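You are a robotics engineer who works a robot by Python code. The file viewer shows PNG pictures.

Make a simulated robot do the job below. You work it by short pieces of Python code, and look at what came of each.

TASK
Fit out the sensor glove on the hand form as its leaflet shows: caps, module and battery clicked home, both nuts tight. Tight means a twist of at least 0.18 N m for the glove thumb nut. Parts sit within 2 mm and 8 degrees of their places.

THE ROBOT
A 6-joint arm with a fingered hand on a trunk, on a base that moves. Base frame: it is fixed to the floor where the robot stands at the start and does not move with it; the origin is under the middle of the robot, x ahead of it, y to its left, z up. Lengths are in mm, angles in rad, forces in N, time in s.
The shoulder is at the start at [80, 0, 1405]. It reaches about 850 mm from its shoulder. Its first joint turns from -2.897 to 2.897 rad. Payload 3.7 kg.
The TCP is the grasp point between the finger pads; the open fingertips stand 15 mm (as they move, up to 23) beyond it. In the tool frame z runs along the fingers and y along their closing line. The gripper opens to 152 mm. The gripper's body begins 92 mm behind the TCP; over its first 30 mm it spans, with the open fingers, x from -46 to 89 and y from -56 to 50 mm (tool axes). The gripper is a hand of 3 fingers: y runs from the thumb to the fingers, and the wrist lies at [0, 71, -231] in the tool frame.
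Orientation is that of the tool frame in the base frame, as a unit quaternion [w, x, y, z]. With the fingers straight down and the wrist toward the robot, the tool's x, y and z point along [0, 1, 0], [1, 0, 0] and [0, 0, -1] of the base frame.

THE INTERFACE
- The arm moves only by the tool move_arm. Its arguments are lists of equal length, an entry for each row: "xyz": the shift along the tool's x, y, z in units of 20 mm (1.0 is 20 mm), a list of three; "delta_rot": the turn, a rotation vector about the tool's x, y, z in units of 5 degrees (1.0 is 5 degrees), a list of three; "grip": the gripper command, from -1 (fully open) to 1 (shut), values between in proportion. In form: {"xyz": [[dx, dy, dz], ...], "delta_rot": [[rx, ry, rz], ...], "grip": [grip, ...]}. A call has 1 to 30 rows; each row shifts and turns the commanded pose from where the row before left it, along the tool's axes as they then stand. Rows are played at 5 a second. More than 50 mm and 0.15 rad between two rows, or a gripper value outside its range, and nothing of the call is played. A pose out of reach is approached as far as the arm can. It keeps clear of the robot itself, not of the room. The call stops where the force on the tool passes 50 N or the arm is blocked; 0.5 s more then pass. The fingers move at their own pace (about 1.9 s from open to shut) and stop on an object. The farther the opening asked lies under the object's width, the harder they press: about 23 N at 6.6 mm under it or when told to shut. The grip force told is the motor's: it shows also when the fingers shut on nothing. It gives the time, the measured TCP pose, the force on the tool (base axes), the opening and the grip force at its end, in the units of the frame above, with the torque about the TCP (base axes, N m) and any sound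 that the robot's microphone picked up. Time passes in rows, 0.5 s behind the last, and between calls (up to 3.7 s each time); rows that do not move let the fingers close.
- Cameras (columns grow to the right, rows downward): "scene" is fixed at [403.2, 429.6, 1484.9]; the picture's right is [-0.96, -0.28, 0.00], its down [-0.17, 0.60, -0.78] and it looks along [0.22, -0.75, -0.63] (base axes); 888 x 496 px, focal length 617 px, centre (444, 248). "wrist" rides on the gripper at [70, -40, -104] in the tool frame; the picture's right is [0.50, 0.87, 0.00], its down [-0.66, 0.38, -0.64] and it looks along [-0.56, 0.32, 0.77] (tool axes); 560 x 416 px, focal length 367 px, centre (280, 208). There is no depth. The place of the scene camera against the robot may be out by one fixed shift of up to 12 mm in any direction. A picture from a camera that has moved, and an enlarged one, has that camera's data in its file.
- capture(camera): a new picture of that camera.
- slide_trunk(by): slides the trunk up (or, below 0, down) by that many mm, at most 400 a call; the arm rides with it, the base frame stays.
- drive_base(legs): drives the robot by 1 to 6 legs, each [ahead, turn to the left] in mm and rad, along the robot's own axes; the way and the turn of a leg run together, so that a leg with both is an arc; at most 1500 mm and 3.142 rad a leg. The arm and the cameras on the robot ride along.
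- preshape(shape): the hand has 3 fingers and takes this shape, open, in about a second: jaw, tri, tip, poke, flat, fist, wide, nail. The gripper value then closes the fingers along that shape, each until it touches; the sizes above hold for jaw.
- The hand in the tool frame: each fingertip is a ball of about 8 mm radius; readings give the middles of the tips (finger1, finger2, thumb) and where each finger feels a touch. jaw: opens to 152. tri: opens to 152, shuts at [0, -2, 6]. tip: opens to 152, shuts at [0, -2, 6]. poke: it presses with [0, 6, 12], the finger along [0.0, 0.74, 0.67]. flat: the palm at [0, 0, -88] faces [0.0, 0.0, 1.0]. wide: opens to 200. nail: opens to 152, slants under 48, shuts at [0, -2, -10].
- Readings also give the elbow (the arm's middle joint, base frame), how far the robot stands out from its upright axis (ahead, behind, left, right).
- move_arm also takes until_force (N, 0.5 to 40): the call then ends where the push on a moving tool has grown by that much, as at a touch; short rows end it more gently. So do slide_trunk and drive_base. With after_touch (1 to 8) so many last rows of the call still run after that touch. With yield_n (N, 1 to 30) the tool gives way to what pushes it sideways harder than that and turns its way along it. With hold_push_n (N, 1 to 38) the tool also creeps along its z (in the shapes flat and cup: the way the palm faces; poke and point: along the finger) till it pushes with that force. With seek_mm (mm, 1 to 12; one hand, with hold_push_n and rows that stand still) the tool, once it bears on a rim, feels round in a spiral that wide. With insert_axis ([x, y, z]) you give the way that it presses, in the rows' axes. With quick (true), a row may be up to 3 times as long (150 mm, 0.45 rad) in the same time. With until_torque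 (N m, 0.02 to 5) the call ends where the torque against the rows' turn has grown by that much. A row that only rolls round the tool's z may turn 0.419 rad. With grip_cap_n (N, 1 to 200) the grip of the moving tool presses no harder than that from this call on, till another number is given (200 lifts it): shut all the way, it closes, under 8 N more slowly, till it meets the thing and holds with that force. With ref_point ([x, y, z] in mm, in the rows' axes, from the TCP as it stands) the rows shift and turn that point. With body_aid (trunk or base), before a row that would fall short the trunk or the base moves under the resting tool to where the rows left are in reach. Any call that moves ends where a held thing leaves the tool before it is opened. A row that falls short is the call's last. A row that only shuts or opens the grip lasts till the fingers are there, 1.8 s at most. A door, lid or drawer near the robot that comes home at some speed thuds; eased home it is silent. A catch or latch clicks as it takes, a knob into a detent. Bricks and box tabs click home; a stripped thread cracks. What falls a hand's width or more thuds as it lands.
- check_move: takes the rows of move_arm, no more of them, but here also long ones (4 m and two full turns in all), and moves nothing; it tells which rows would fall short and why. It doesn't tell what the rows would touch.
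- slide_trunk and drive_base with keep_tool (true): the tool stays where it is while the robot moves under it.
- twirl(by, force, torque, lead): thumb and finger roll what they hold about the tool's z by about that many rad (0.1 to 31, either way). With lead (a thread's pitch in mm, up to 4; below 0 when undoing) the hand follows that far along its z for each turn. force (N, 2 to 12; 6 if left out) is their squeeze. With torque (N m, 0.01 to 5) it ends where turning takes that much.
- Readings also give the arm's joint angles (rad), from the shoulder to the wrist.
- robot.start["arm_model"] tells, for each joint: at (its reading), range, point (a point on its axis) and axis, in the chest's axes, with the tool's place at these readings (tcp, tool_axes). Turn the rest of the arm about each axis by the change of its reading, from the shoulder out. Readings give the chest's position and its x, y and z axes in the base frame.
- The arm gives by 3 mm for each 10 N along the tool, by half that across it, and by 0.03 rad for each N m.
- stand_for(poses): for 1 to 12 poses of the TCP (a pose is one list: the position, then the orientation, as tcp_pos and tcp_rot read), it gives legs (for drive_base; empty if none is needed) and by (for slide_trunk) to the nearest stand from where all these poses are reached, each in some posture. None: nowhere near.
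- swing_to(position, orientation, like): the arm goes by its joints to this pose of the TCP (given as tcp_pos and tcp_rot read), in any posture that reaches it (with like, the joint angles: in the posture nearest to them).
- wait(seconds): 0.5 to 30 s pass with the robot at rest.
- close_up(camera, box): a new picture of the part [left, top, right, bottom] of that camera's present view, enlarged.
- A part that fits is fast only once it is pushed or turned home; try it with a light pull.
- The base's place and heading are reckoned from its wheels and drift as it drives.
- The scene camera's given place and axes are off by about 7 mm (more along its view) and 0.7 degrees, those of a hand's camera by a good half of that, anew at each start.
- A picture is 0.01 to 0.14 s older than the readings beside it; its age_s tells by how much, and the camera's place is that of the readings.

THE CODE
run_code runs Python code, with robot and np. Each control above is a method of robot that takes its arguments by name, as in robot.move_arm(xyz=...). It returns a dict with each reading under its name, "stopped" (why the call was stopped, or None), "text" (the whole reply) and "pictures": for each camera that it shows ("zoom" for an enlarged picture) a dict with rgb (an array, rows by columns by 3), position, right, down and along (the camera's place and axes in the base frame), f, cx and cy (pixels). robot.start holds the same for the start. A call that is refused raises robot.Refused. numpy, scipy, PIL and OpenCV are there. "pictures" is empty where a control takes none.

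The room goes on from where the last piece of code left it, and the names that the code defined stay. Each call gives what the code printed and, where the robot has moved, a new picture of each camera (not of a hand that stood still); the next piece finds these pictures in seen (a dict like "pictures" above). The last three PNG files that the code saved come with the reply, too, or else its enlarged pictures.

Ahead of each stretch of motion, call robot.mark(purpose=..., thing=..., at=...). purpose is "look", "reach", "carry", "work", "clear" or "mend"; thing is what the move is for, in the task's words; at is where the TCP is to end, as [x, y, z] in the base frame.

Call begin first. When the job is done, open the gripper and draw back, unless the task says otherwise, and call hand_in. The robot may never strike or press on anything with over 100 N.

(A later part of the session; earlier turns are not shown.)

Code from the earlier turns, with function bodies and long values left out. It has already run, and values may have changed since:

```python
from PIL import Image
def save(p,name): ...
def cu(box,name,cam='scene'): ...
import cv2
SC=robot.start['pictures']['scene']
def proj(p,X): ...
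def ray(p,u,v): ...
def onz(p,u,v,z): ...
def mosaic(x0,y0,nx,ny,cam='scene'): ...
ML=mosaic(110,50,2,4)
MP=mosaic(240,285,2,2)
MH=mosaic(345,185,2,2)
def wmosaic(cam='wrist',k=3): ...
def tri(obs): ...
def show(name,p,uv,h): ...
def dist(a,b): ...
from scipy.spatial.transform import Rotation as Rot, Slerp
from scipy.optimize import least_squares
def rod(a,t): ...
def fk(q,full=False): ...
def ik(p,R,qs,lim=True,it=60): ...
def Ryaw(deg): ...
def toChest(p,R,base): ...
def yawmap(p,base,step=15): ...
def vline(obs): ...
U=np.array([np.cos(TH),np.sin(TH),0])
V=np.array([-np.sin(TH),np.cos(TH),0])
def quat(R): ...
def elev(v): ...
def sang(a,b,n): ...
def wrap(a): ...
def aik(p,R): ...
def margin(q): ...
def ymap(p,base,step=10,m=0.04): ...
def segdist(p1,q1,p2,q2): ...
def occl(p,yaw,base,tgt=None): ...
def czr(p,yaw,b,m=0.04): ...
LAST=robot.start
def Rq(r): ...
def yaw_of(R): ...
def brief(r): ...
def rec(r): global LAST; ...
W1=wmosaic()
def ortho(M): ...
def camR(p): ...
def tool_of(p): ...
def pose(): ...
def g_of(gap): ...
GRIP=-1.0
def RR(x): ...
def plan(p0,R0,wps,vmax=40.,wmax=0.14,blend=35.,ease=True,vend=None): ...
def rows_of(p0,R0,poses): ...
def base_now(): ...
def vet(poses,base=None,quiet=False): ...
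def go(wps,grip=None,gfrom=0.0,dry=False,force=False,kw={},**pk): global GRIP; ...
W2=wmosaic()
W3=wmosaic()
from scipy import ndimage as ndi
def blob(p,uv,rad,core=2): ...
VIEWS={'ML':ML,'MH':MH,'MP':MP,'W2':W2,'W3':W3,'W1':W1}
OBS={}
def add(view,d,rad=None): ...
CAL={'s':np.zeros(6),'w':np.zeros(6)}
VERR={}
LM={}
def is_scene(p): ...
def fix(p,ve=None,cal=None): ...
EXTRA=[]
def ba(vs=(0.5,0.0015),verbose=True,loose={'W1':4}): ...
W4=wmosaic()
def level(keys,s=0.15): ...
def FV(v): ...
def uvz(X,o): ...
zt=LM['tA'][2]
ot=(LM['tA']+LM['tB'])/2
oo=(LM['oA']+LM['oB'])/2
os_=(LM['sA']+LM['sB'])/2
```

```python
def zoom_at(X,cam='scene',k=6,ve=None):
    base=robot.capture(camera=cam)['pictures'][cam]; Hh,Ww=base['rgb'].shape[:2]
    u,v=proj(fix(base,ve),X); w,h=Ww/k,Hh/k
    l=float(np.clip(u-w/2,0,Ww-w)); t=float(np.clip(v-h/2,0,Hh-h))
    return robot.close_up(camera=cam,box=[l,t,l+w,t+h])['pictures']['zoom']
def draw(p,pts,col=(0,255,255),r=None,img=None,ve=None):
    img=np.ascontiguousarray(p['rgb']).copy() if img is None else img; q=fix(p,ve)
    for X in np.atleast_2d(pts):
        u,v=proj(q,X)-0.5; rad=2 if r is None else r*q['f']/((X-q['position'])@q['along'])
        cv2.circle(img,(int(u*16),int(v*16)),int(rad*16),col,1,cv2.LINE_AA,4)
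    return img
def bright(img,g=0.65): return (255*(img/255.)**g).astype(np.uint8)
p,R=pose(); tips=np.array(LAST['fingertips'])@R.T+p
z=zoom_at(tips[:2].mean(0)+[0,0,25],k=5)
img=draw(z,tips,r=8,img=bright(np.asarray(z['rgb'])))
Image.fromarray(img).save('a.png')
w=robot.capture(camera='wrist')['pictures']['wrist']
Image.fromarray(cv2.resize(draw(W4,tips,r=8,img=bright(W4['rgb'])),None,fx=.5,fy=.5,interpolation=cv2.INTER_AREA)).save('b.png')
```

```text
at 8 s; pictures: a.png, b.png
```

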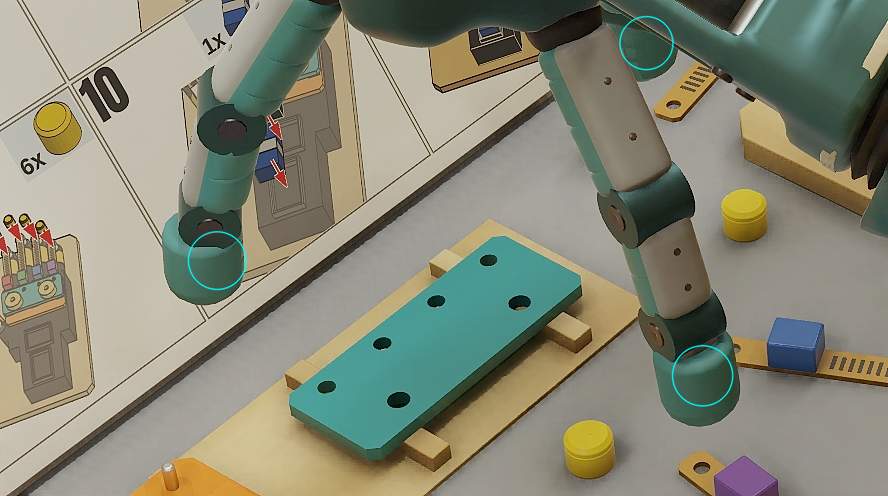

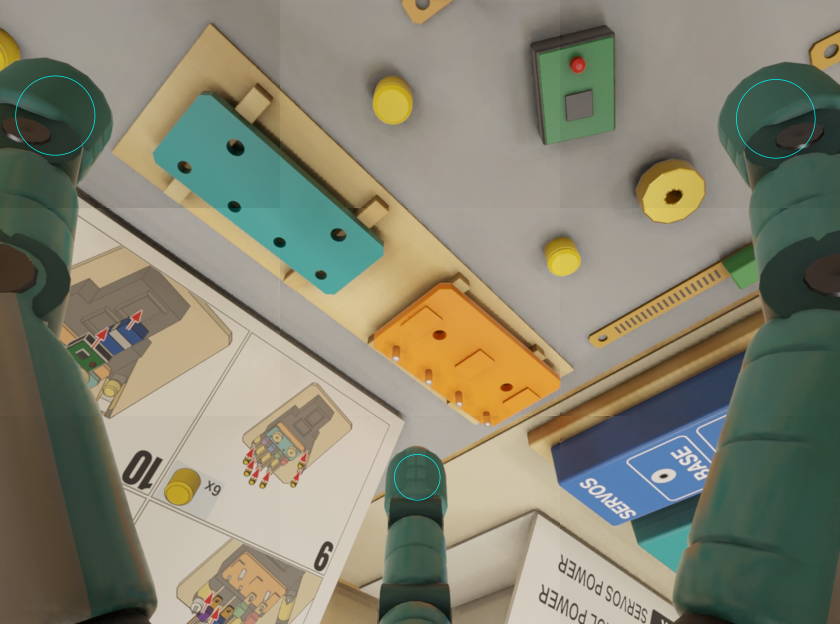

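```python
def hd(deg): a=np.radians(deg); return np.array([np.cos(a),np.sin(a),0])
def ang(v): return np.degrees(np.arctan2(v[1],v[0]))
ao=ang(LM['oA']-LM['oB'])-90; oo=(LM['oA']+LM['oB'])/2
PG=oo+14.7*hd(ao); print(ao,PG)
r=go([((PG[0],PG[1],848),ao+120)],grip=g_of(105))
print(r['fingertips'],r['joint angles'],r['chest position'])
W5=wmosaic(); 
p,R=pose(); tips=np.array(LAST['fingertips'])@R.T+p
save(dict(rgb=draw(W5,tips,r=8,img=bright(W5['rgb'],0.8))),'w.png')
z=zoom_at(tips.mean(0),k=4); Image.fromarray(draw(z,tips,r=8,img=bright(np.asarray(z['rgb'])))).save('a.png')
```

```text
-17.49046991310226 [844.85 -72.47 808.3 ]
rows 6 min margin 0.24 at 0 max jump 0.17 q_end [-0.17  0.49  0.    1.06 -0.69 -1.45 -1.68]
t 9.4 p [845.1, -69.8, 849.7] yaw 102.40 tilt [0.06 0.47] F [0.1, -0.3, -0.1] M [0.0, -0.03, 0.0] gap 100.4 ff 0.1 stop None
   > joints allow a turn about the tool's z of: [0.873, -1.047]
   err [1.3  3.84 1.25] [ 0.4  -0.06 -0.06]
[[50.2, 29.1, 5.9], [-50.0, 28.0, 6.4], [0.0, -59.5, 6.1]] [-0.171, 0.49, 0.0, 1.066, -0.686, -1.456, -1.684] [299.3, -18.6, 1404.8]
at 9 s; pictures: scene, wrist, w.png, a.png
```

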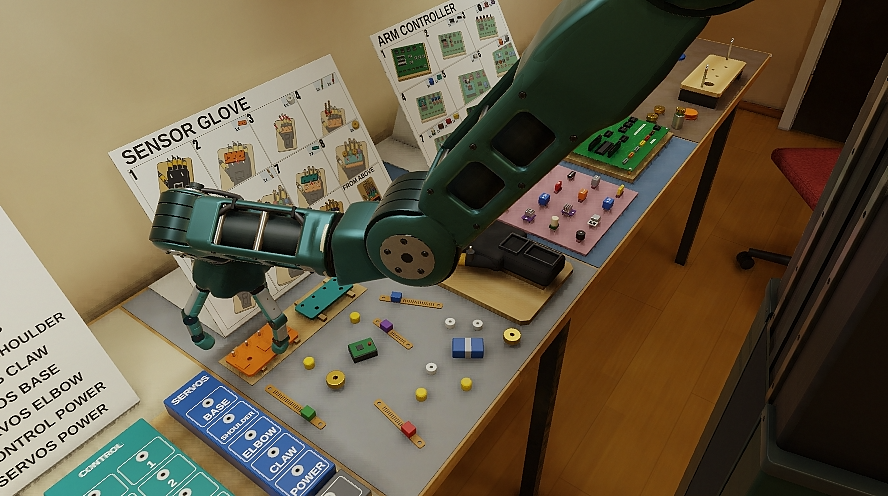

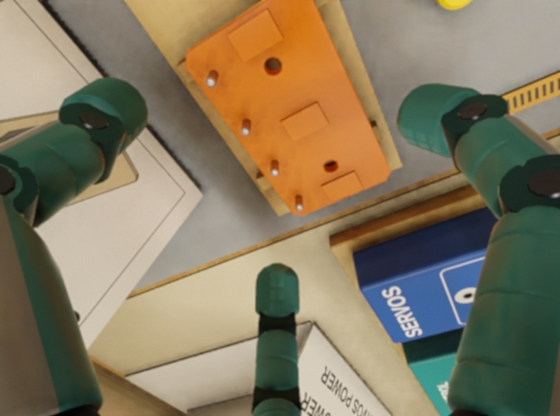

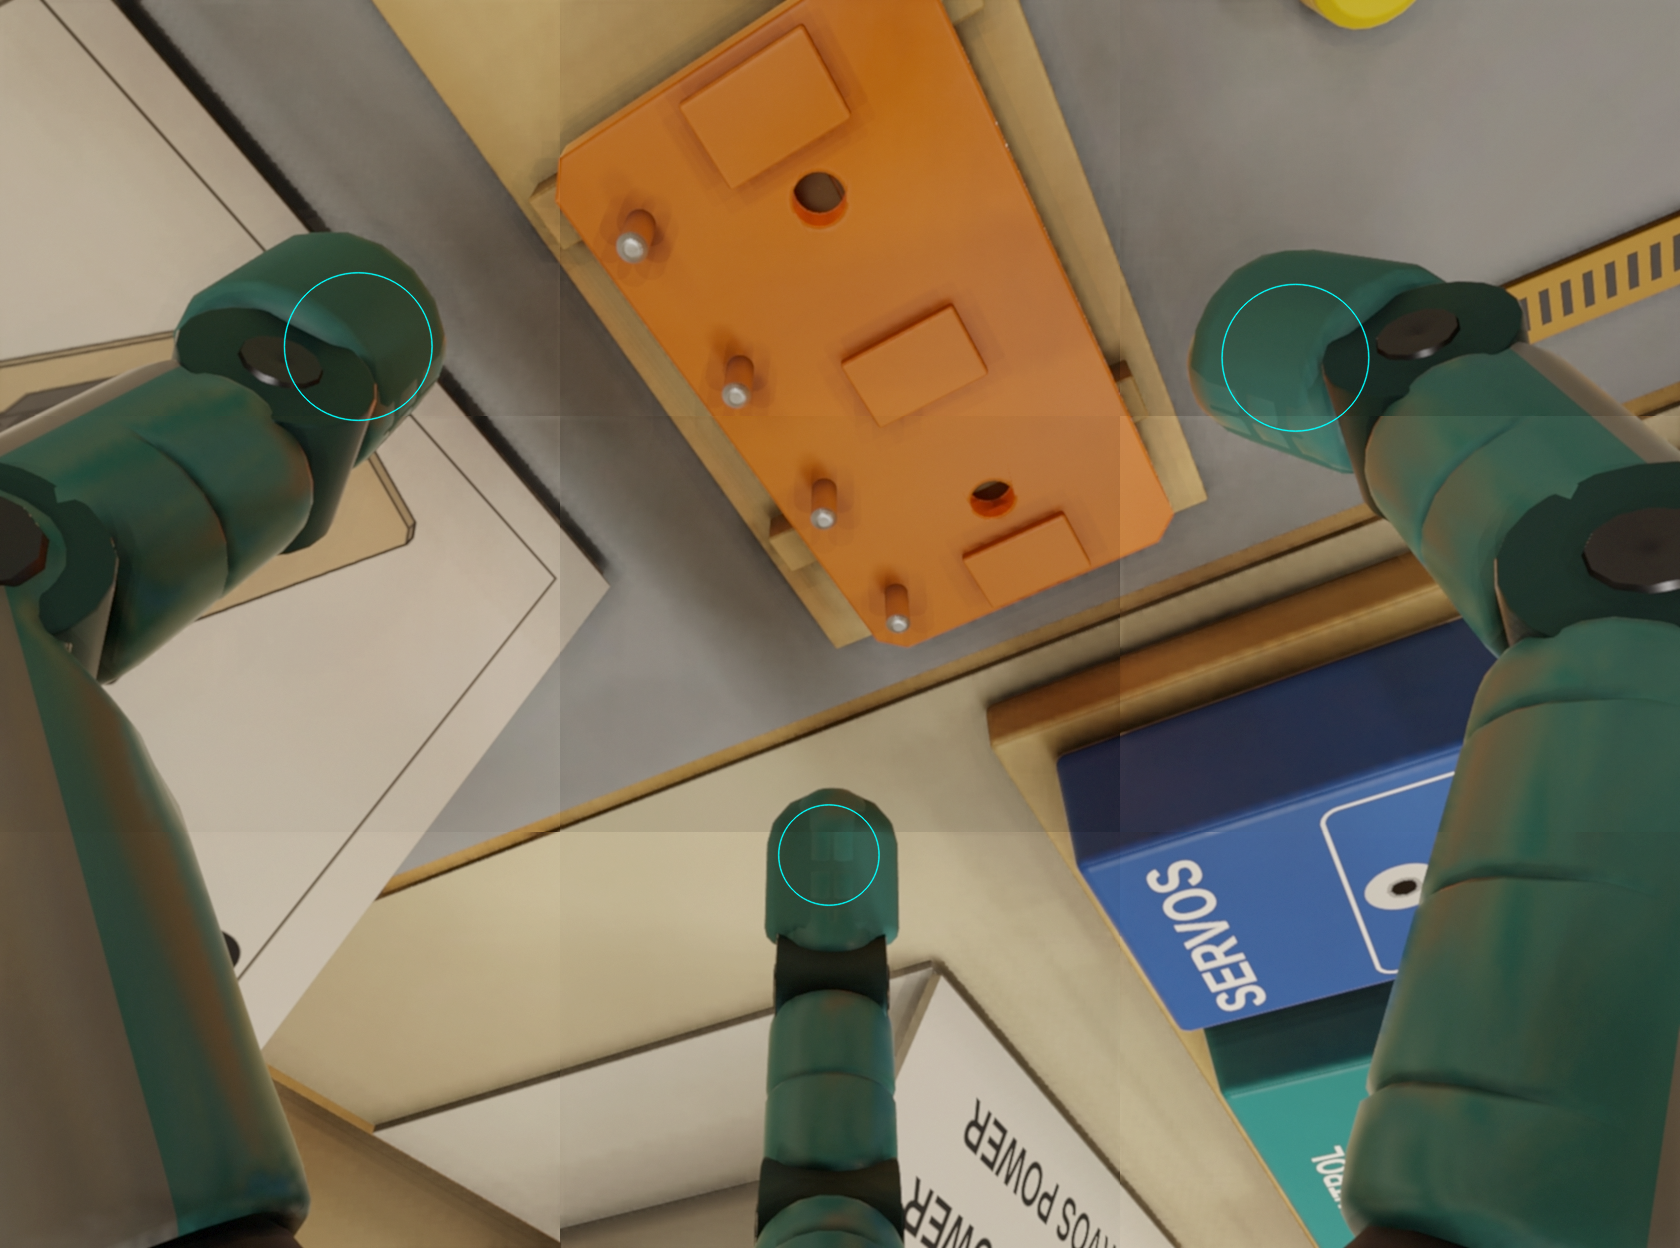

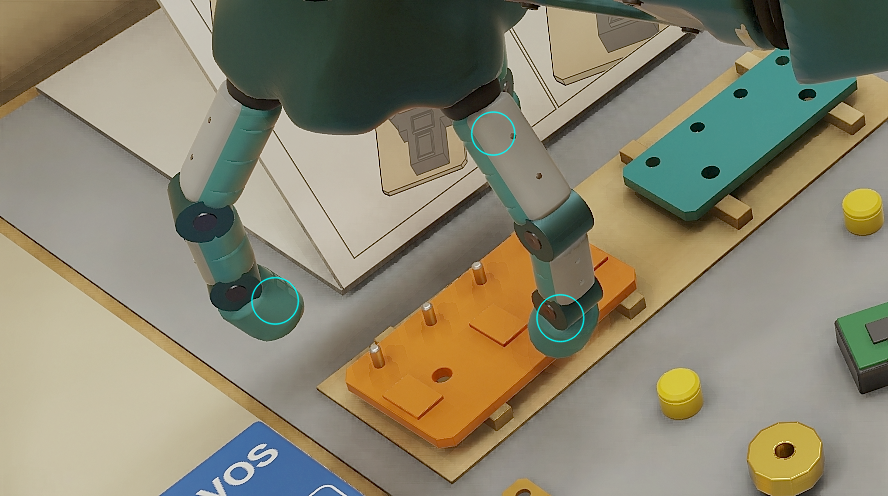

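```python
VIEWS['W5']=W5
add('W5',dict(oB=(819,199),oA=(993,498)),26)
add('W5',dict(o4=(632,246),o3=(736,395),o2=(823,518),o1=(898,623),l4=(555,578),bc3=(1206,499),bc4=(838,647)))
add('W4',dict(bc4=(953,848))); add('ML',dict(bc4=(651,1870)))
for k in ('o1','o2','o3','o4'): OBS.pop(('W4',k))
EXTRA.append(level(['o1','o2','o3','o4'],0.2))
ba()
for k in ('oA','oB','o1','o2','o3','o4','sA','sB','tA','tB','bN','bc3'): print(k,LM[k],end='; ')
ao=ang(LM['oA']-LM['oB'])-90; oo=(LM['oA']+LM['oB'])/2; zt=oo[2]
def loc(X,o,a): return np.array([(X-o)@hd(a),(X-o)@hd(a+90),X[2]])
print('\norange',[loc(onz(FV('W5'),*uv,zt),oo,ao) for uv in [(561,159),(558,200),(878,640),(908,646),(1160,540),(1173,513),(945,10)]])
print('batten',[loc(onz(FV('W5'),*uv,zt-6),oo,ao) for uv in [(533,198),(563,249),(769,539),(793,570),(1130,376)]])
print('hole d',np.linalg.norm(onz(FV('W5'),792,199,zt)-onz(FV('W5'),846,199,zt)))
# finger outline in its own plane (thumb: x=0; rough, taken from the silhouette)
p,R=tool_of(W5); q=FV('W5')
def on_plane(q,uv,o,n):
    d=ray(q,*uv); return q['position']+d*((o-q['position'])@n)/(d@n)
for uv in [(335,232),(420,280),(443,350),(280,362),(5,545)]:
    X=on_plane(q,uv,p,R[:,0]); print(uv,R.T@(X-p))
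```

```text
far W5 oB (819, 199) [819.06 192.73]
scene [-11.76   8.08   0.22] [-0.25 -0.21 -0.4 ] +- [2.86 3.47 3.19]
wrist [ 0.61 -1.69 -2.62] [ 0.23  0.23 -0.27] +- [1.38 2.19 2.53] [0.12 0.14 0.16]
ML rms 1.55 worst m2 3.3
MH rms 0.66 worst wN 2.0
MP rms 1.05 worst bc3 2.0
W2 rms 0.52 worst m2 1.9 [0.23 0.   0.6 ] [ 0.02 -0.01 -0.01]
W3 rms 0.51 worst m2 1.7 [-0.72 -0.14 -1.52] [-0.02  0.01  0.01]
W1 rms 0.11 worst sp1 0.2 [ 0.42 -0.34  0.17] [0.14 0.13 0.08]
W4 rms 0.41 worst bc4 1.2 [0.31 0.43 0.28] [-0.   -0.02  0.  ]
W5 rms 0.26 worst bc4 0.6 [ 0.04 -0.28  0.15] [0.   0.01 0.01]
oA [838.6  -41.16 808.  ]; oB [822.53 -92.67 807.98]; o1 [862.08 -39.42 816.55]; o2 [855.03 -62.32 816.56]; o3 [847.93 -85.05 816.57]; o4 [ 840.62 -107.99  816.57]; sA [ 592.66 -346.49  868.56]; sB [ 574.83 -397.68  868.56]; tA [ 792.46 -160.86  807.99]; tB [ 774.79 -212.04  807.9 ]; bN [ 706.86 -222.31  796.86]; bc3 [818.08  -7.97 796.9 ]; 
orange [array([ 25.93, -47.73, 807.99]), array([ 29.57, -43.87, 807.99]), array([ 29.78,  43.85, 807.99]), array([ 25.87,  47.72, 807.99]), array([-20.29,  47.94, 807.99]), array([-23.87,  43.89, 807.99]), array([-24.06, -38.49, 807.99])]
batten [array([ 34.65, -44.72, 801.99]), array([ 35.62, -37.15, 801.99]), array([ 37.24,  19.42, 801.99]), array([ 37.16,  27.07, 801.99]), array([-26.33,  21.13, 801.99])]
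hole d 7.053264378760593
(335, 232) [ -0.   -69.03  26.6 ]
(420, 280) [  0.   -58.32  25.32]
(443, 350) [ -0.   -51.94  12.92]
(280, 362) [ -0.   -64.31  -2.72]
(5, 545) [  0.   -70.47 -38.64]
at 9 s; pictures: none, as the robot has not moved
```

```python
PG=oo+2.85*hd(ao)-12.5*hd(ao+90); print(PG)
r=go([((PG[0],PG[1],833),ao+90)],grip=g_of(86),wmax=0.12)
print(r['fingertips'],r['joint angles'])
def look(name='w.png',balls=True,g=0.8,scale=0.6,pts=None,pr=None):
    Wm=wmosaic(); p,R=tool_of(Wm); img=bright(Wm['rgb'],g)
    if balls: img=draw(Wm,np.array(LAST['fingertips'])@R.T+p,r=8,img=img)
    if pts is not None: img=draw(Wm,pts,col=(255,0,255),r=pr,img=img)
    if scale!=1: img=cv2.resize(img,None,fx=scale,fy=scale,interpolation=cv2.INTER_AREA)
    Image.fromarray(img).save(name); return Wm
def slook(X=None,k=6,name='a.png',balls=True,pts=None,pr=None,g=0.7):
    p,R=pose(); tips=np.array(LAST['fingertips'])@R.T+p
    z=zoom_at(tips.mean(0) if X is None else X,k=k); img=bright(np.asarray(z['rgb']),g)
    if balls: img=draw(z,tips,r=8,img=img)
    if pts is not None: img=draw(z,pts,col=(255,0,255),r=pr,img=img)
    Image.fromarray(img).save(name); return z
W6=look(pts=[LM[k] for k in ('oA','oB','o1','o2','o3','o4')]); z=slook()
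```

```text
[829.56 -79.7  807.99]
rows 7 min margin 0.35 at 6 max jump 0.09 q_end [-0.15  0.59  0.    0.81 -0.65 -1.65 -1.21]
t 11.0 p [827.6, -80.7, 833.7] yaw 72.86 tilt [-0.05 -0.34] F [-0.1, 1.8, 0.5] M [0.0, 0.0, 0.03] gap 85.6 ff 0.1 stop None
   > joints allow a turn about the tool's z of: [0.524, -1.571]
   err [-0.84 -0.76 -0.13] [-0.27  0.03  0.26]
[[44.6, 26.0, 6.3], [-43.5, 25.1, 6.2], [-0.6, -51.2, 6.7]] [-0.145, 0.59, 0.0, 0.819, -0.661, -1.653, -1.213]
at 11 s; pictures: scene, wrist, w.png, a.png
```

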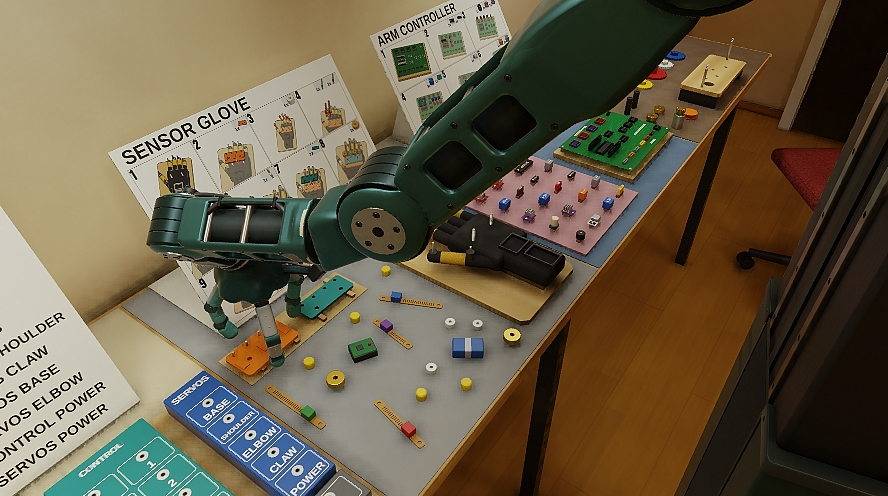

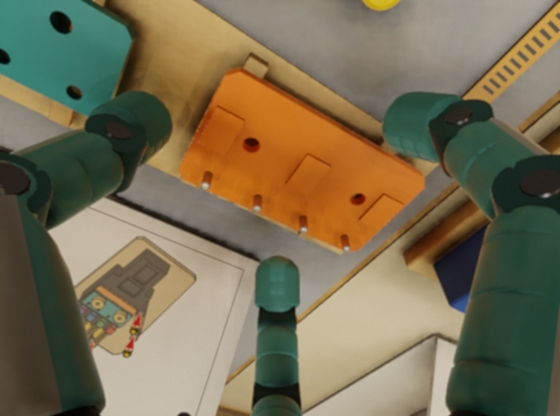

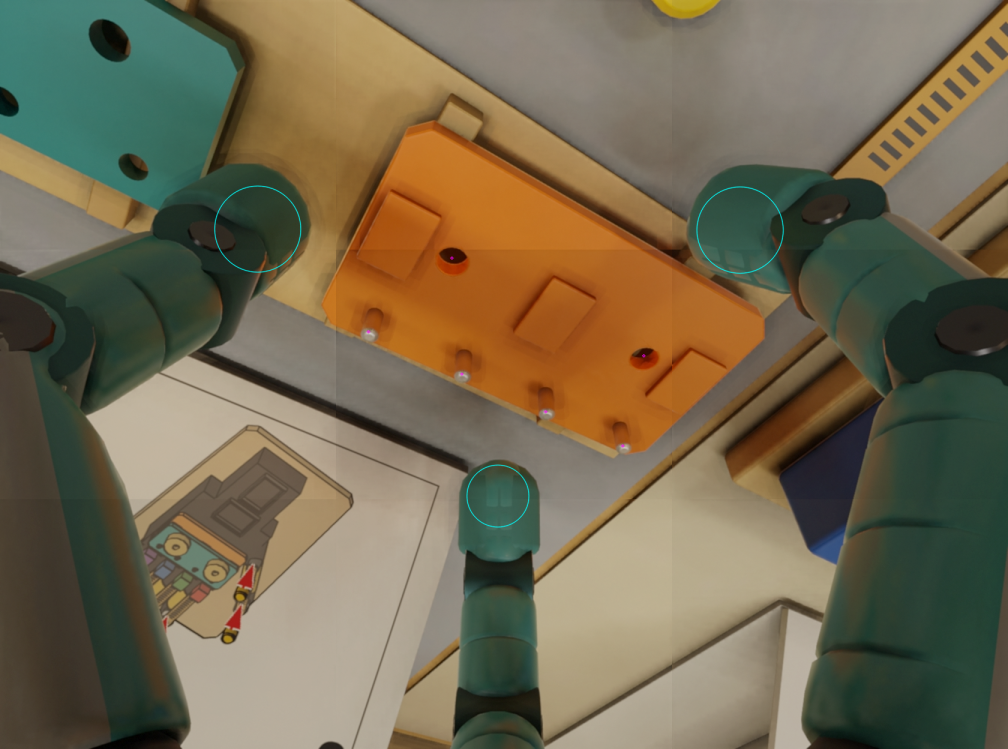

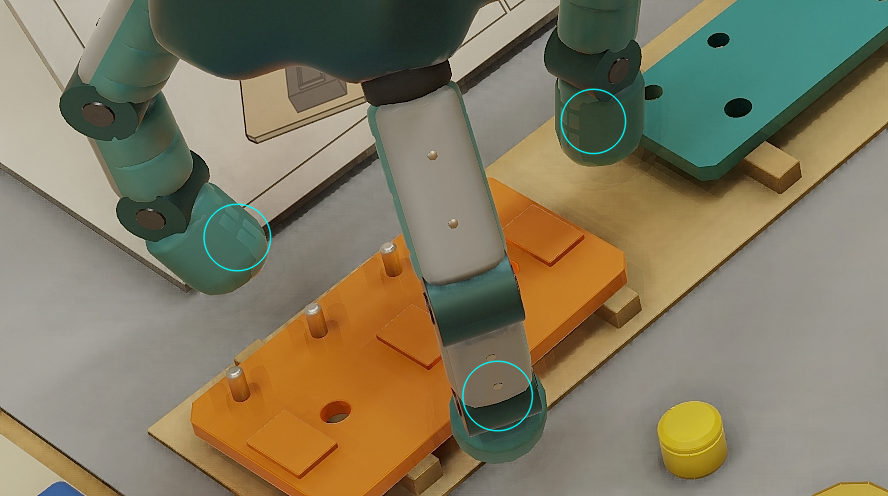

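```python
PG=oo+2.85*hd(ao)-13.5*hd(ao+90)
robot.mark(purpose='reach',thing='orange plate',at=[PG[0],PG[1],815])
r=go([((PG[0],PG[1],823),ao+90),((PG[0],PG[1],809),ao+90)],grip=g_of(78),vmax=2.5,ease=False,blend=1,kw=dict(until_force=2.5))
print(r['fingertips'],pose()[0])
W7=look(pts=[LM[k] for k in ('oA','oB','o1','o2','o3','o4')]); z=slook()
```

```text
rows 10 min margin 0.36 at 0 max jump 0.03 q_end [-0.14  0.65  0.    0.61 -0.65 -1.54 -1.12]
t 13.5 p [829.1, -82.1, 816.2] yaw 72.64 tilt [0.13 0.1 ] F [0.4, -0.1, 1.7] M [-0.07, 0.0, 0.01] gap 77.7 ff 0.0 stop stopped in row 10: the force on the tool changed by as much as was asked; the commanded pose now lies on the row's line, as far along as the tool got
   > touch: [-, -, [1.4, -50.5, 15.1]]
   > joints allow a turn about the tool's z of: [0.349, -1.571]
   > stopped in row 10: the force on the tool changed by as much as was asked; the commanded pose now lies on the row's line, as far along as the tool got
   err [ 0.83 -1.04  9.23] [ 0.04 -0.23 -0.02]
[[40.9, 23.7, 5.8], [-40.6, 24.5, 6.0], [-0.2, -46.8, 6.4]] [830.09 -81.69 818.23]
at 13 s; pictures: scene, wrist, w.png, a.png
```

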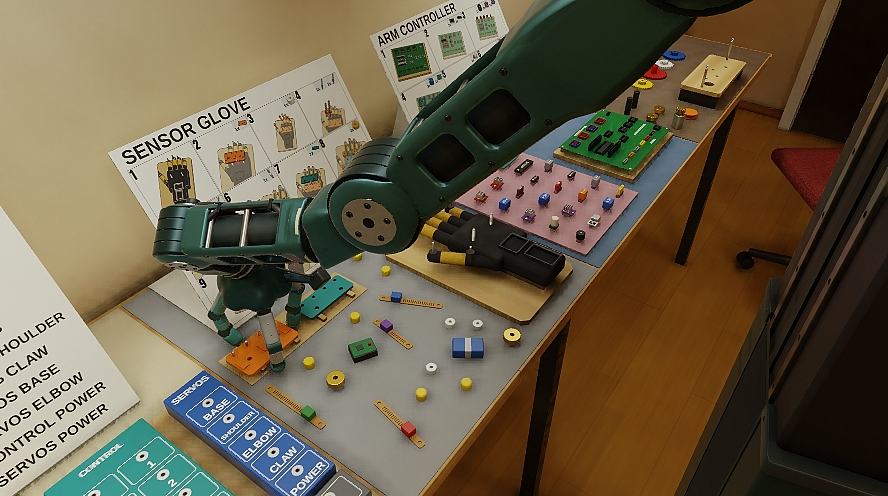

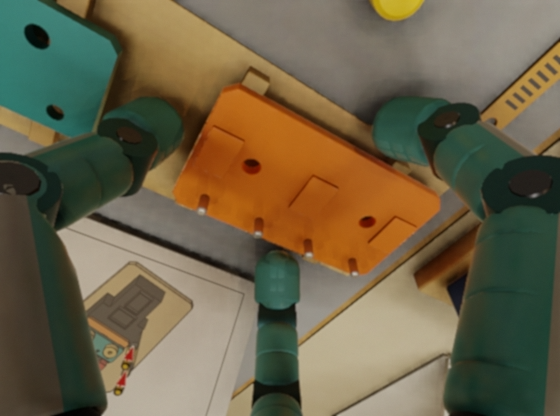

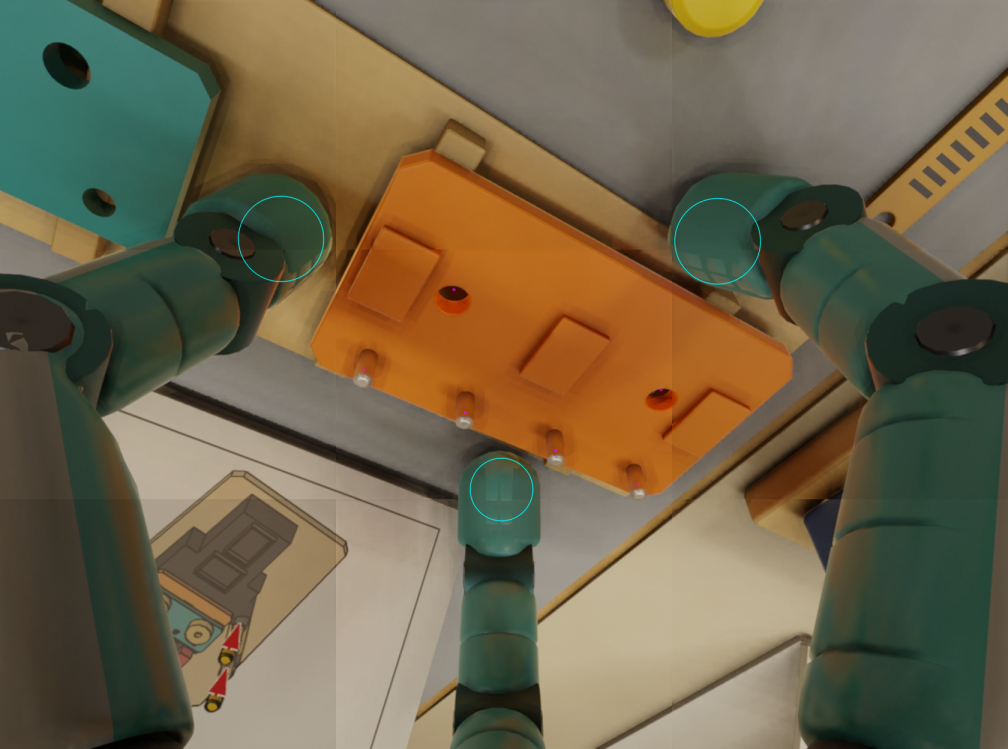

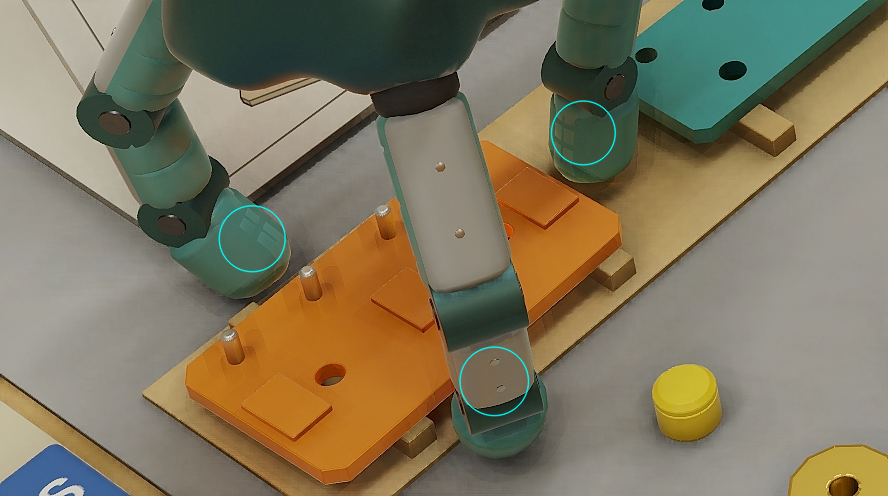

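```python
def rel(d=(0,0,0),n=1,grip=None,rz=0.,still=0,**kw):
    """small move given in tool axes (mm, deg)"""
    global GRIP
    g=GRIP if grip is None else grip
    xyz=[[d[0]/20/n,d[1]/20/n,d[2]/20/n]]*n+[[0,0,0]]*still; rot=[[0,0,rz/5/n]]*n+[[0,0,0]]*still
    r=robot.move_arm(xyz=xyz,delta_rot=rot,grip=[g]*len(xyz),**kw); GRIP=g
    return rec(r)
robot.mark(purpose='reach',thing='orange plate',at=[829.3,-82,816.7])
r=robot.move_arm(xyz=[[0,0,-0.025],[0,0,0],[0,0,0]],delta_rot=[[0,0,0]]*3,grip=[GRIP,1,1],grip_cap_n=12); GRIP=1; rec(r)
print(r['fingertips'],pose()[0])
W8=look(pts=[LM[k] for k in ('oA','oB','o1','o2','o3','o4')]); z=slook()
```

```text
t 14.7 p [828.8, -82.6, 816.2] yaw 72.64 tilt [0. 0.] F [0.4, -1.4, 2.8] M [-0.1, 0.04, -0.02] gap 64.1 ff 6.7 stop None
   > mean force: [-0.09, -0.79, 2.75]
   > touch: [[35.3, 25.8, 16.1], [-36.3, 27.3, 16.3], [0.0, -37.5, 14.0]]
   > joints allow a turn about the tool's z of: [0.175, -1.571]
[[37.0, 21.5, 7.0], [-39.4, 23.6, 7.0], [0.1, -37.0, 5.8]] [829.78 -82.11 818.14]
at 15 s; pictures: scene, wrist, w.png, a.png
```

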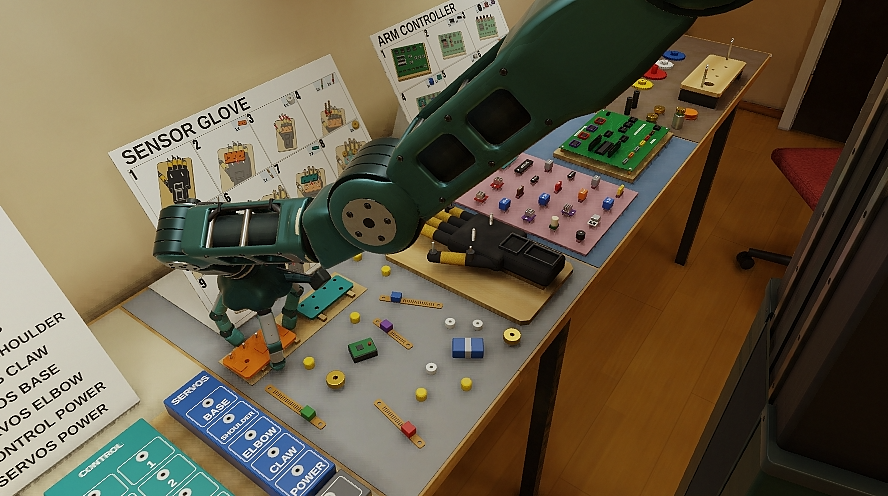

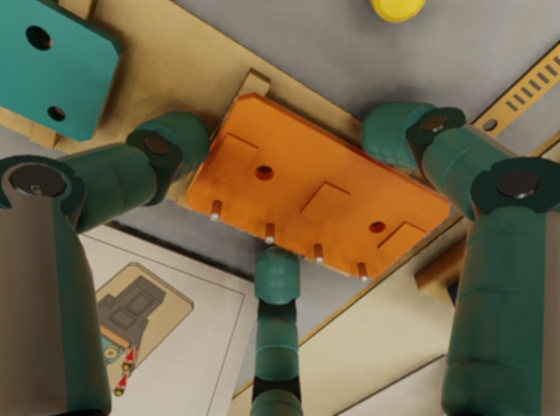

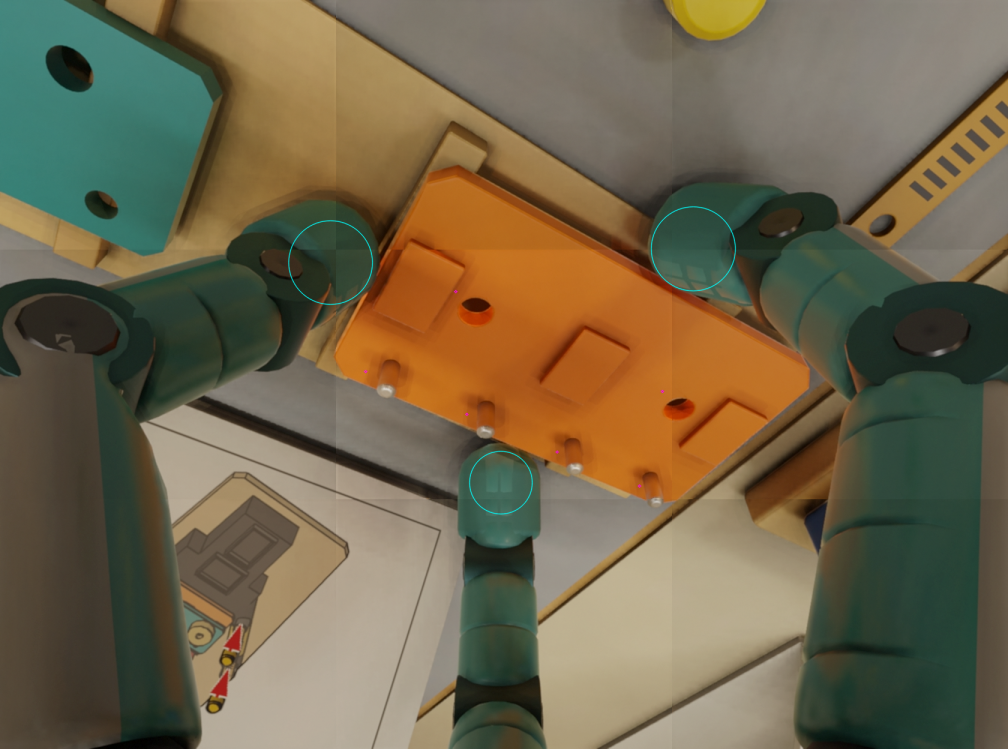

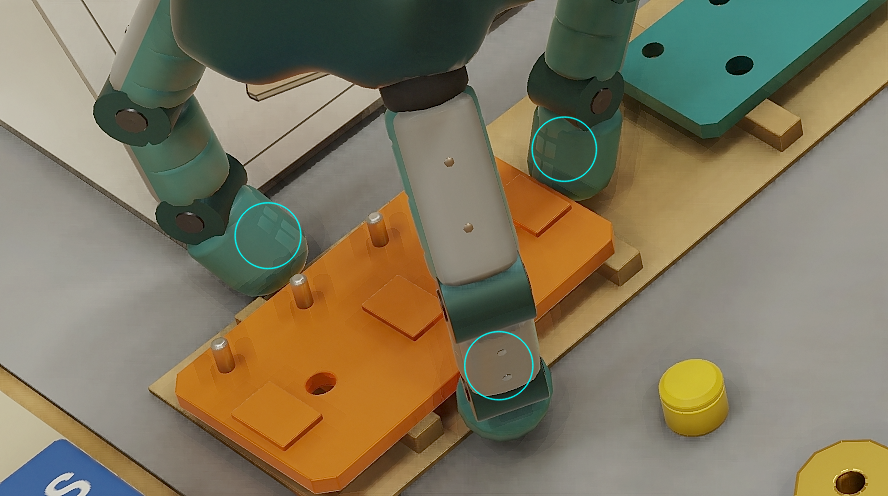

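```python
r=rel((0,0,-1.5),still=4)
print(r['fingertips'],pose()[0])
W8=look(); z=slook()
```

```text
t 15.8 p [829.2, -82.9, 818.9] yaw 72.64 tilt [0. 0.] F [-0.6, -5.1, 2.4] M [-0.14, 0.01, -0.02] gap 55.3 ff 12.3 stop None
   > mean force: [-0.87, -3.73, 2.91]
   > touch: [[26.5, 18.8, 4.4], [-28.3, 18.9, 4.7], [-3.0, -28.1, 11.4]]
   > joints allow a turn about the tool's z of: [0.175, -1.571]
[[31.3, 18.5, 4.9], [-34.2, 18.5, 4.3], [-0.8, -27.0, 4.0]] [829.65 -84.93 819.29]
at 16 s; pictures: scene, wrist, w.png, a.png
```

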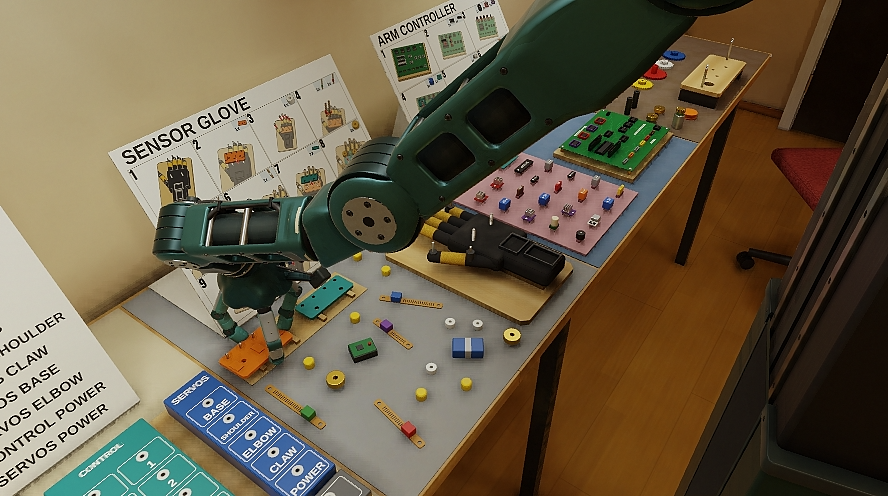

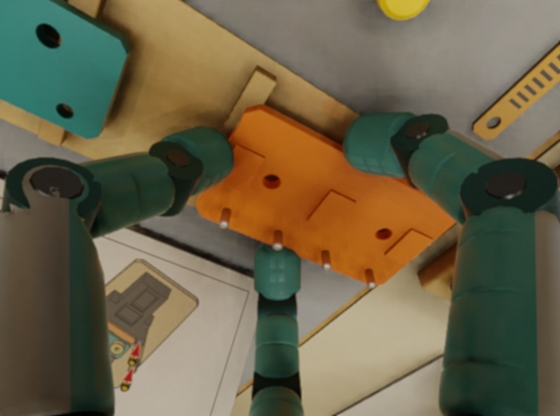

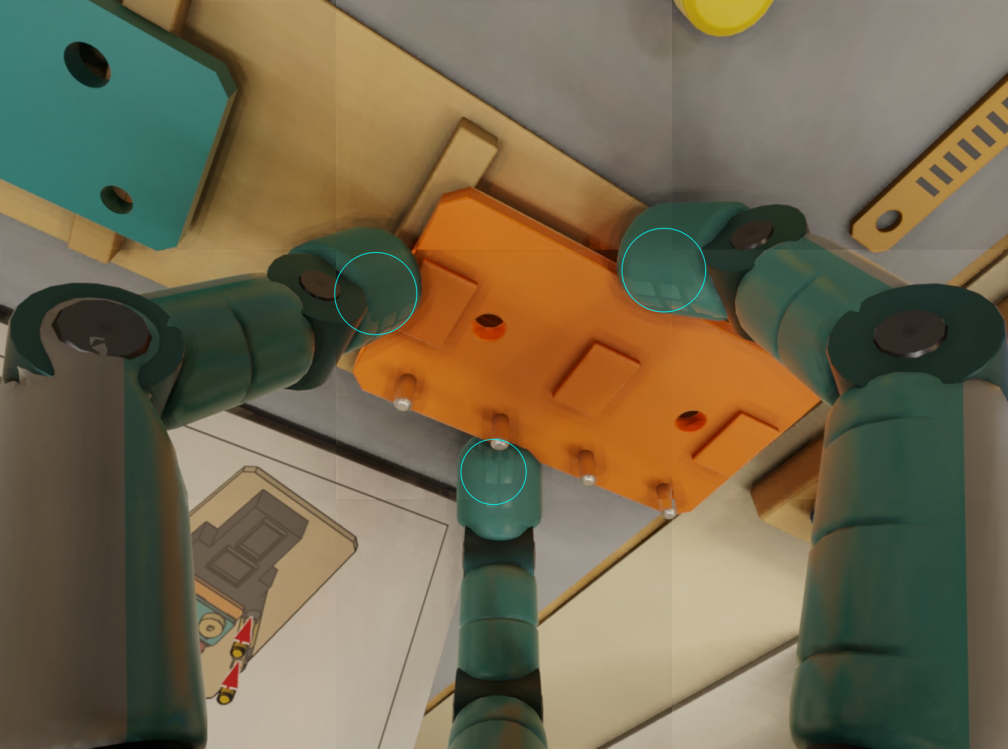

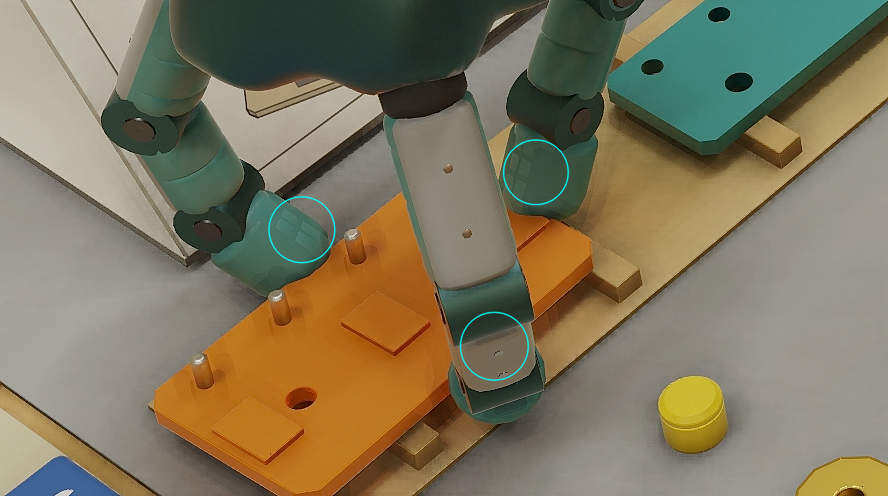

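```python
def fitpose(model,obs,p0,R0,prior=None):
    """model: name->local xyz; obs: list of (fixed picture, {name:uv})"""
    def res(x):
        R=Rot.from_rotvec(x[3:]).as_matrix()@R0; out=[]
        for q,d in obs:
            for k,uv in d.items(): out.append(proj(q,p0+x[:3]+R@model[k])-uv)
        if prior is not None: out.append(x/prior)
        return np.concatenate(out)
    s=least_squares(res,np.zeros(6),x_scale=[1,1,1,.01,.01,.01])
    return p0+s.x[:3],Rot.from_rotvec(s.x[3:]).as_matrix()@R0,np.sqrt(np.mean(s.fun**2))
def locate(p,d,sp=1.0,sr=0.004,px=1.0):
    """error of a wrist view's pose, from known landmarks"""
    def res(x):
        q=fix(p,x); return np.concatenate([(proj(q,LM[k])-uv)/px for k,uv in d.items()]+[x[:3]/sp,x[3:]/sr])
    s=least_squares(res,np.zeros(6),x_scale=[1,1,1,.003,.003,.003]); return s.x,np.abs(s.fun[:-6]).max()
def true_tool(p,ve):
    t,R=tool_of(p); return t+ve[:3],Rot.from_rotvec(ve[3:]).as_matrix()@R
def Rz(deg): return rod([0,0,1],np.radians(deg))
OM={k:Rz(ao).T@(LM[k]-oo) for k in ('oA','oB','o1','o2','o3','o4')}; print(OM)
s=1/0.6
ve,e=locate(W8,dict(tA=np.array([87,64])*s,t1=np.array([116,199])*s,gF=np.array([888,220])*s,l4=np.array([448,524])*s)); print(ve[:3],np.degrees(ve[3:]),e)
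pt,Rt=true_tool(W8,ve); print('tool',pt,yaw_of(Rt))
ob=[(fix(W8,ve),{k:np.array(v)*s for k,v in dict(oB=(489,327),oA=(691,421),o4=(402,404),o3=(499,443),o2=(588,480),o1=(670,514)).items()}),(fix(z),dict(o1=(199,358),o2=(277,294),o3=(353,233),oA=(301,398)))]
po,Ro,e=fitpose(OM,ob,oo,Rz(ao)); print(po,np.degrees(Rot.from_matrix(Rz(ao).T@Ro).as_rotvec()),e,loc(po,oo,ao)); print('in tool',Rt.T@(po-pt))
print([loc(Rt@np.array(t)+pt,oo,ao) for t in LAST['fingertips']])
```

```text
{'oA': array([-0.  , 26.98,  0.01]), 'oB': array([ -0.  , -26.98,  -0.01]), 'o1': array([21.9 , 35.63,  8.56]), 'o2': array([21.99, 11.67,  8.57]), 'o3': array([ 21.98, -12.14,   8.58]), 'o4': array([ 21.84, -36.22,   8.58])}
[-0.42  1.05 -1.04] [ 0.08  0.07 -0.05] 0.5921550092920143
tool [829.22 -83.88 818.25] 72.59533919897892
[836.21 -60.04 809.21] [ 2.11 -0.13  1.81] 0.9468141526697386 [  3.35   8.24 809.21]
in tool [ 0.47 24.85  9.01]
[array([-27.5 ,   1.94, 813.31]), array([ 38.  ,   1.85, 813.96]), array([  4.55, -43.6 , 814.28])]
at 16 s; pictures: none, as the robot has not moved
```

```python
a2=ao+1.8; PG=po+2.85*hd(a2)-15.5*hd(a2+90); d=Rt.T@np.r_[(PG-pt)[:2],0]; print(d)
robot.mark(purpose='mend',thing='orange plate',at=[PG[0],PG[1],816.8])
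g=g_of(76)
r=robot.move_arm(xyz=[[0,0,0],[0,0,0],[d[0]/40,d[1]/40,0],[d[0]/40,d[1]/40,0.03],[0,0,0]],delta_rot=[[0,0,0],[0,0,0],[0,0,-0.17],[0,0,-0.17],[0,0,0]],grip=[g]*5); GRIP=g; rec(r)
print(r['fingertips'],pose()[0])
W9=look(); z=slook()
```

```text
[-2.89  9.44 -0.01]
t 18.9 p [834.9, -74.5, 818.5] yaw 74.49 tilt [0.03 0.23] F [0.8, 0.2, 1.5] M [-0.06, 0.02, -0.01] gap 77.2 ff 0.1 stop None
   > touch: [-, -, [0.1, -40.1, 9.8]]
   > joints allow a turn about the tool's z of: [0.175, -1.571]
[[40.2, 22.5, 5.9], [-41.5, 24.3, 5.6], [-0.5, -46.3, 6.1]] [834.54 -74.85 818.55]
at 19 s; pictures: scene, wrist, w.png, a.png
```

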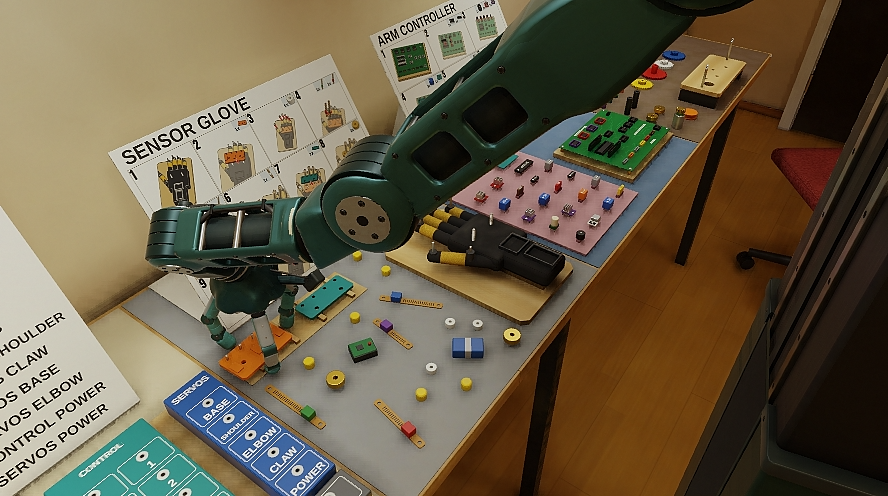

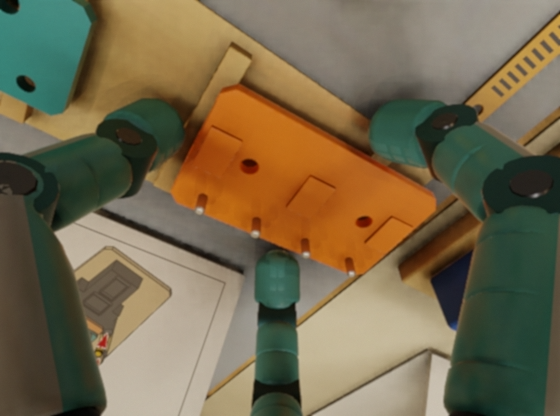

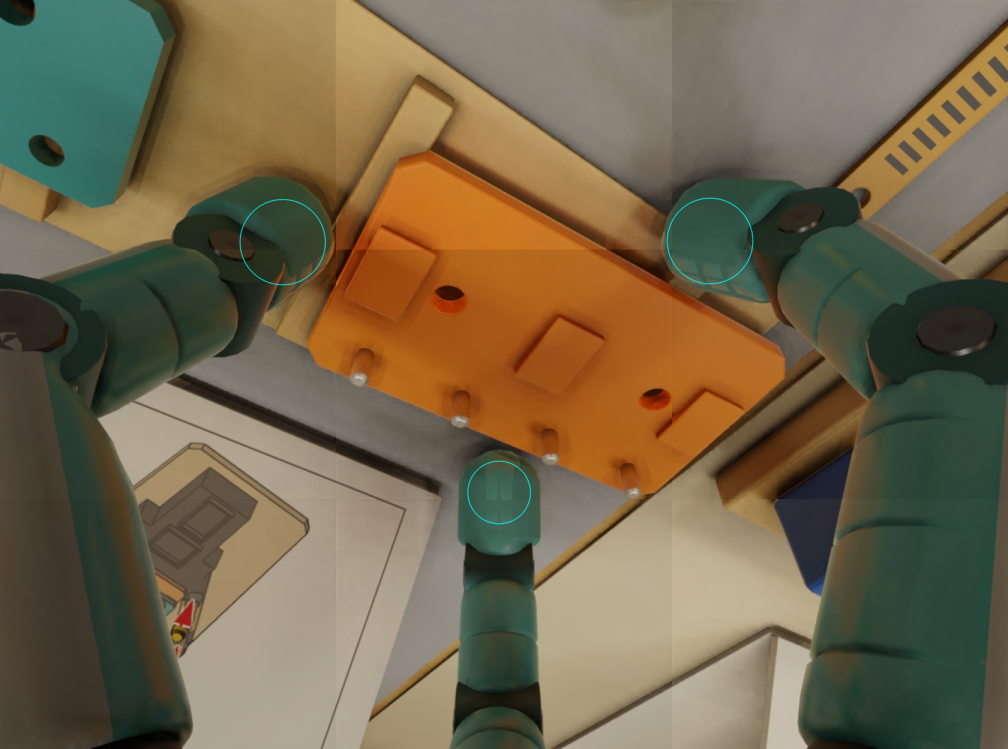

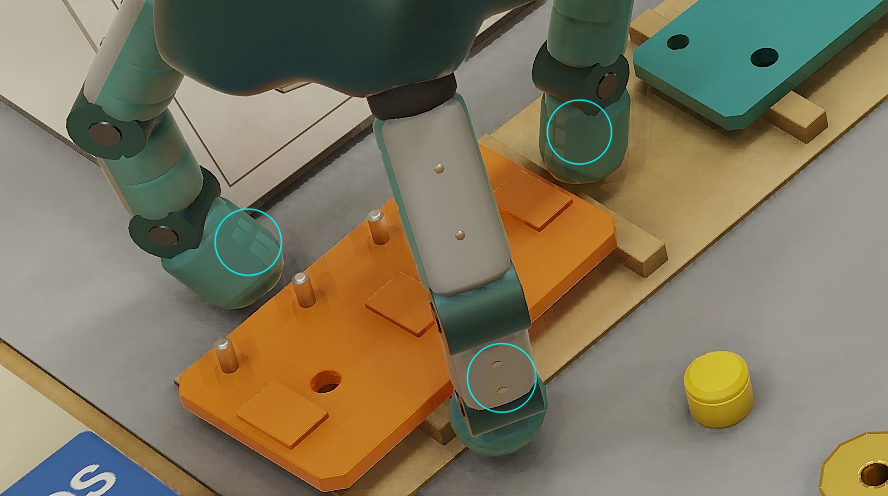

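```python
ve,e=locate(W9,dict(t1=np.array([46,150])*s,l4=np.array([405,509])*s,gF=np.array([856,198])*s)); print(ve[:3],np.degrees(ve[3:]),e)
pt,Rt=true_tool(W9,ve); print('tool',pt,yaw_of(Rt))
ob=[(fix(W9,ve),{k:np.array(v)*s for k,v in dict(oB=(449,299),oA=(655,398),o4=(358,379),o3=(460,421),o2=(550,458),o1=(633,492)).items()}),(fix(z),dict(o1=(223,342),o2=(301,276),o3=(375,215),oA=(326,382)))]
po,Ro,e=fitpose(OM,ob,oo,Rz(ao)); print(po,np.degrees(Rot.from_matrix(Rz(ao).T@Ro).as_rotvec()),e,loc(po,oo,ao)); print('in tool',Rt.T@(po-pt))
print([loc(Rt@np.array(t)+pt,oo,ao) for t in LAST['fingertips']])
q=fix(W9,ve)
print('batten',[loc(onz(q,*(np.array(uv)*s),802.5),oo,ao) for uv in [(419,82),(453,108),(276,333)]], 'foot',loc(onz(q,419*s,74*s,796.9),oo,ao))
```

```text
[-0.31  1.55 -1.11] [0.05 0.24 0.02] 0.5996242818292785
tool [834.23 -73.31 817.44] 74.38014763069552
[836.4  -59.16 807.8 ] [ 0.04 -0.13  1.56] 0.6105998961217306 [  3.26   9.14 807.8 ]
in tool [ 1.69 14.17  9.7 ]
[array([-35.46,  16.3 , 811.74]), array([ 46.15,  20.54, 811.8 ]), array([  7.27, -51.25, 811.16])]
batten [array([-29.04, -42.33, 802.5 ]), array([-28.32, -35.22, 802.5 ]), array([ 35.47, -44.82, 802.5 ])] foot [-28.55 -42.67 796.9 ]
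at 19 s; pictures: none, as the robot has not moved
```

```python
robot.mark(purpose='mend',thing='orange plate',at=[831,-83,827])
r=robot.move_arm(xyz=[[0.02,-0.25,0],[0.02,-0.25,0],[0,0,0],[0,0,0],[0,0,0],[0,0,0]],delta_rot=[[0,0,0]]*6,grip=[GRIP,GRIP,GRIP,1,1,1],grip_cap_n=8); GRIP=1; rec(r)
print(r['fingertips'])
if sum(1 for t in r['fingertips'][:2] if 32<abs(t[0])<38.5)==2:
    r=rel((0,0,-10),n=4,still=2); print(r['fingertips'])
W10=look(); z=slook()
```

```text
t 21.8 p [830.6, -82.9, 819.1] yaw 74.49 tilt [0.02 0.11] F [-0.5, -2.5, 1.7] M [-0.08, 0.03, -0.03] gap 55.5 ff 8.1 stop None
   > mean force: [-0.32, -1.09, 0.72]
   > touch: [[26.7, 18.8, 6.6], [-27.0, 18.5, 5.8], [-0.5, -27.3, 9.0]]
   > joints allow a turn about the tool's z of: [0.349, -1.571]
[[31.8, 18.6, 5.4], [-33.0, 19.0, 5.9], [0.6, -32.2, 4.1]]
at 22 s; pictures: scene, wrist, w.png, a.png
```

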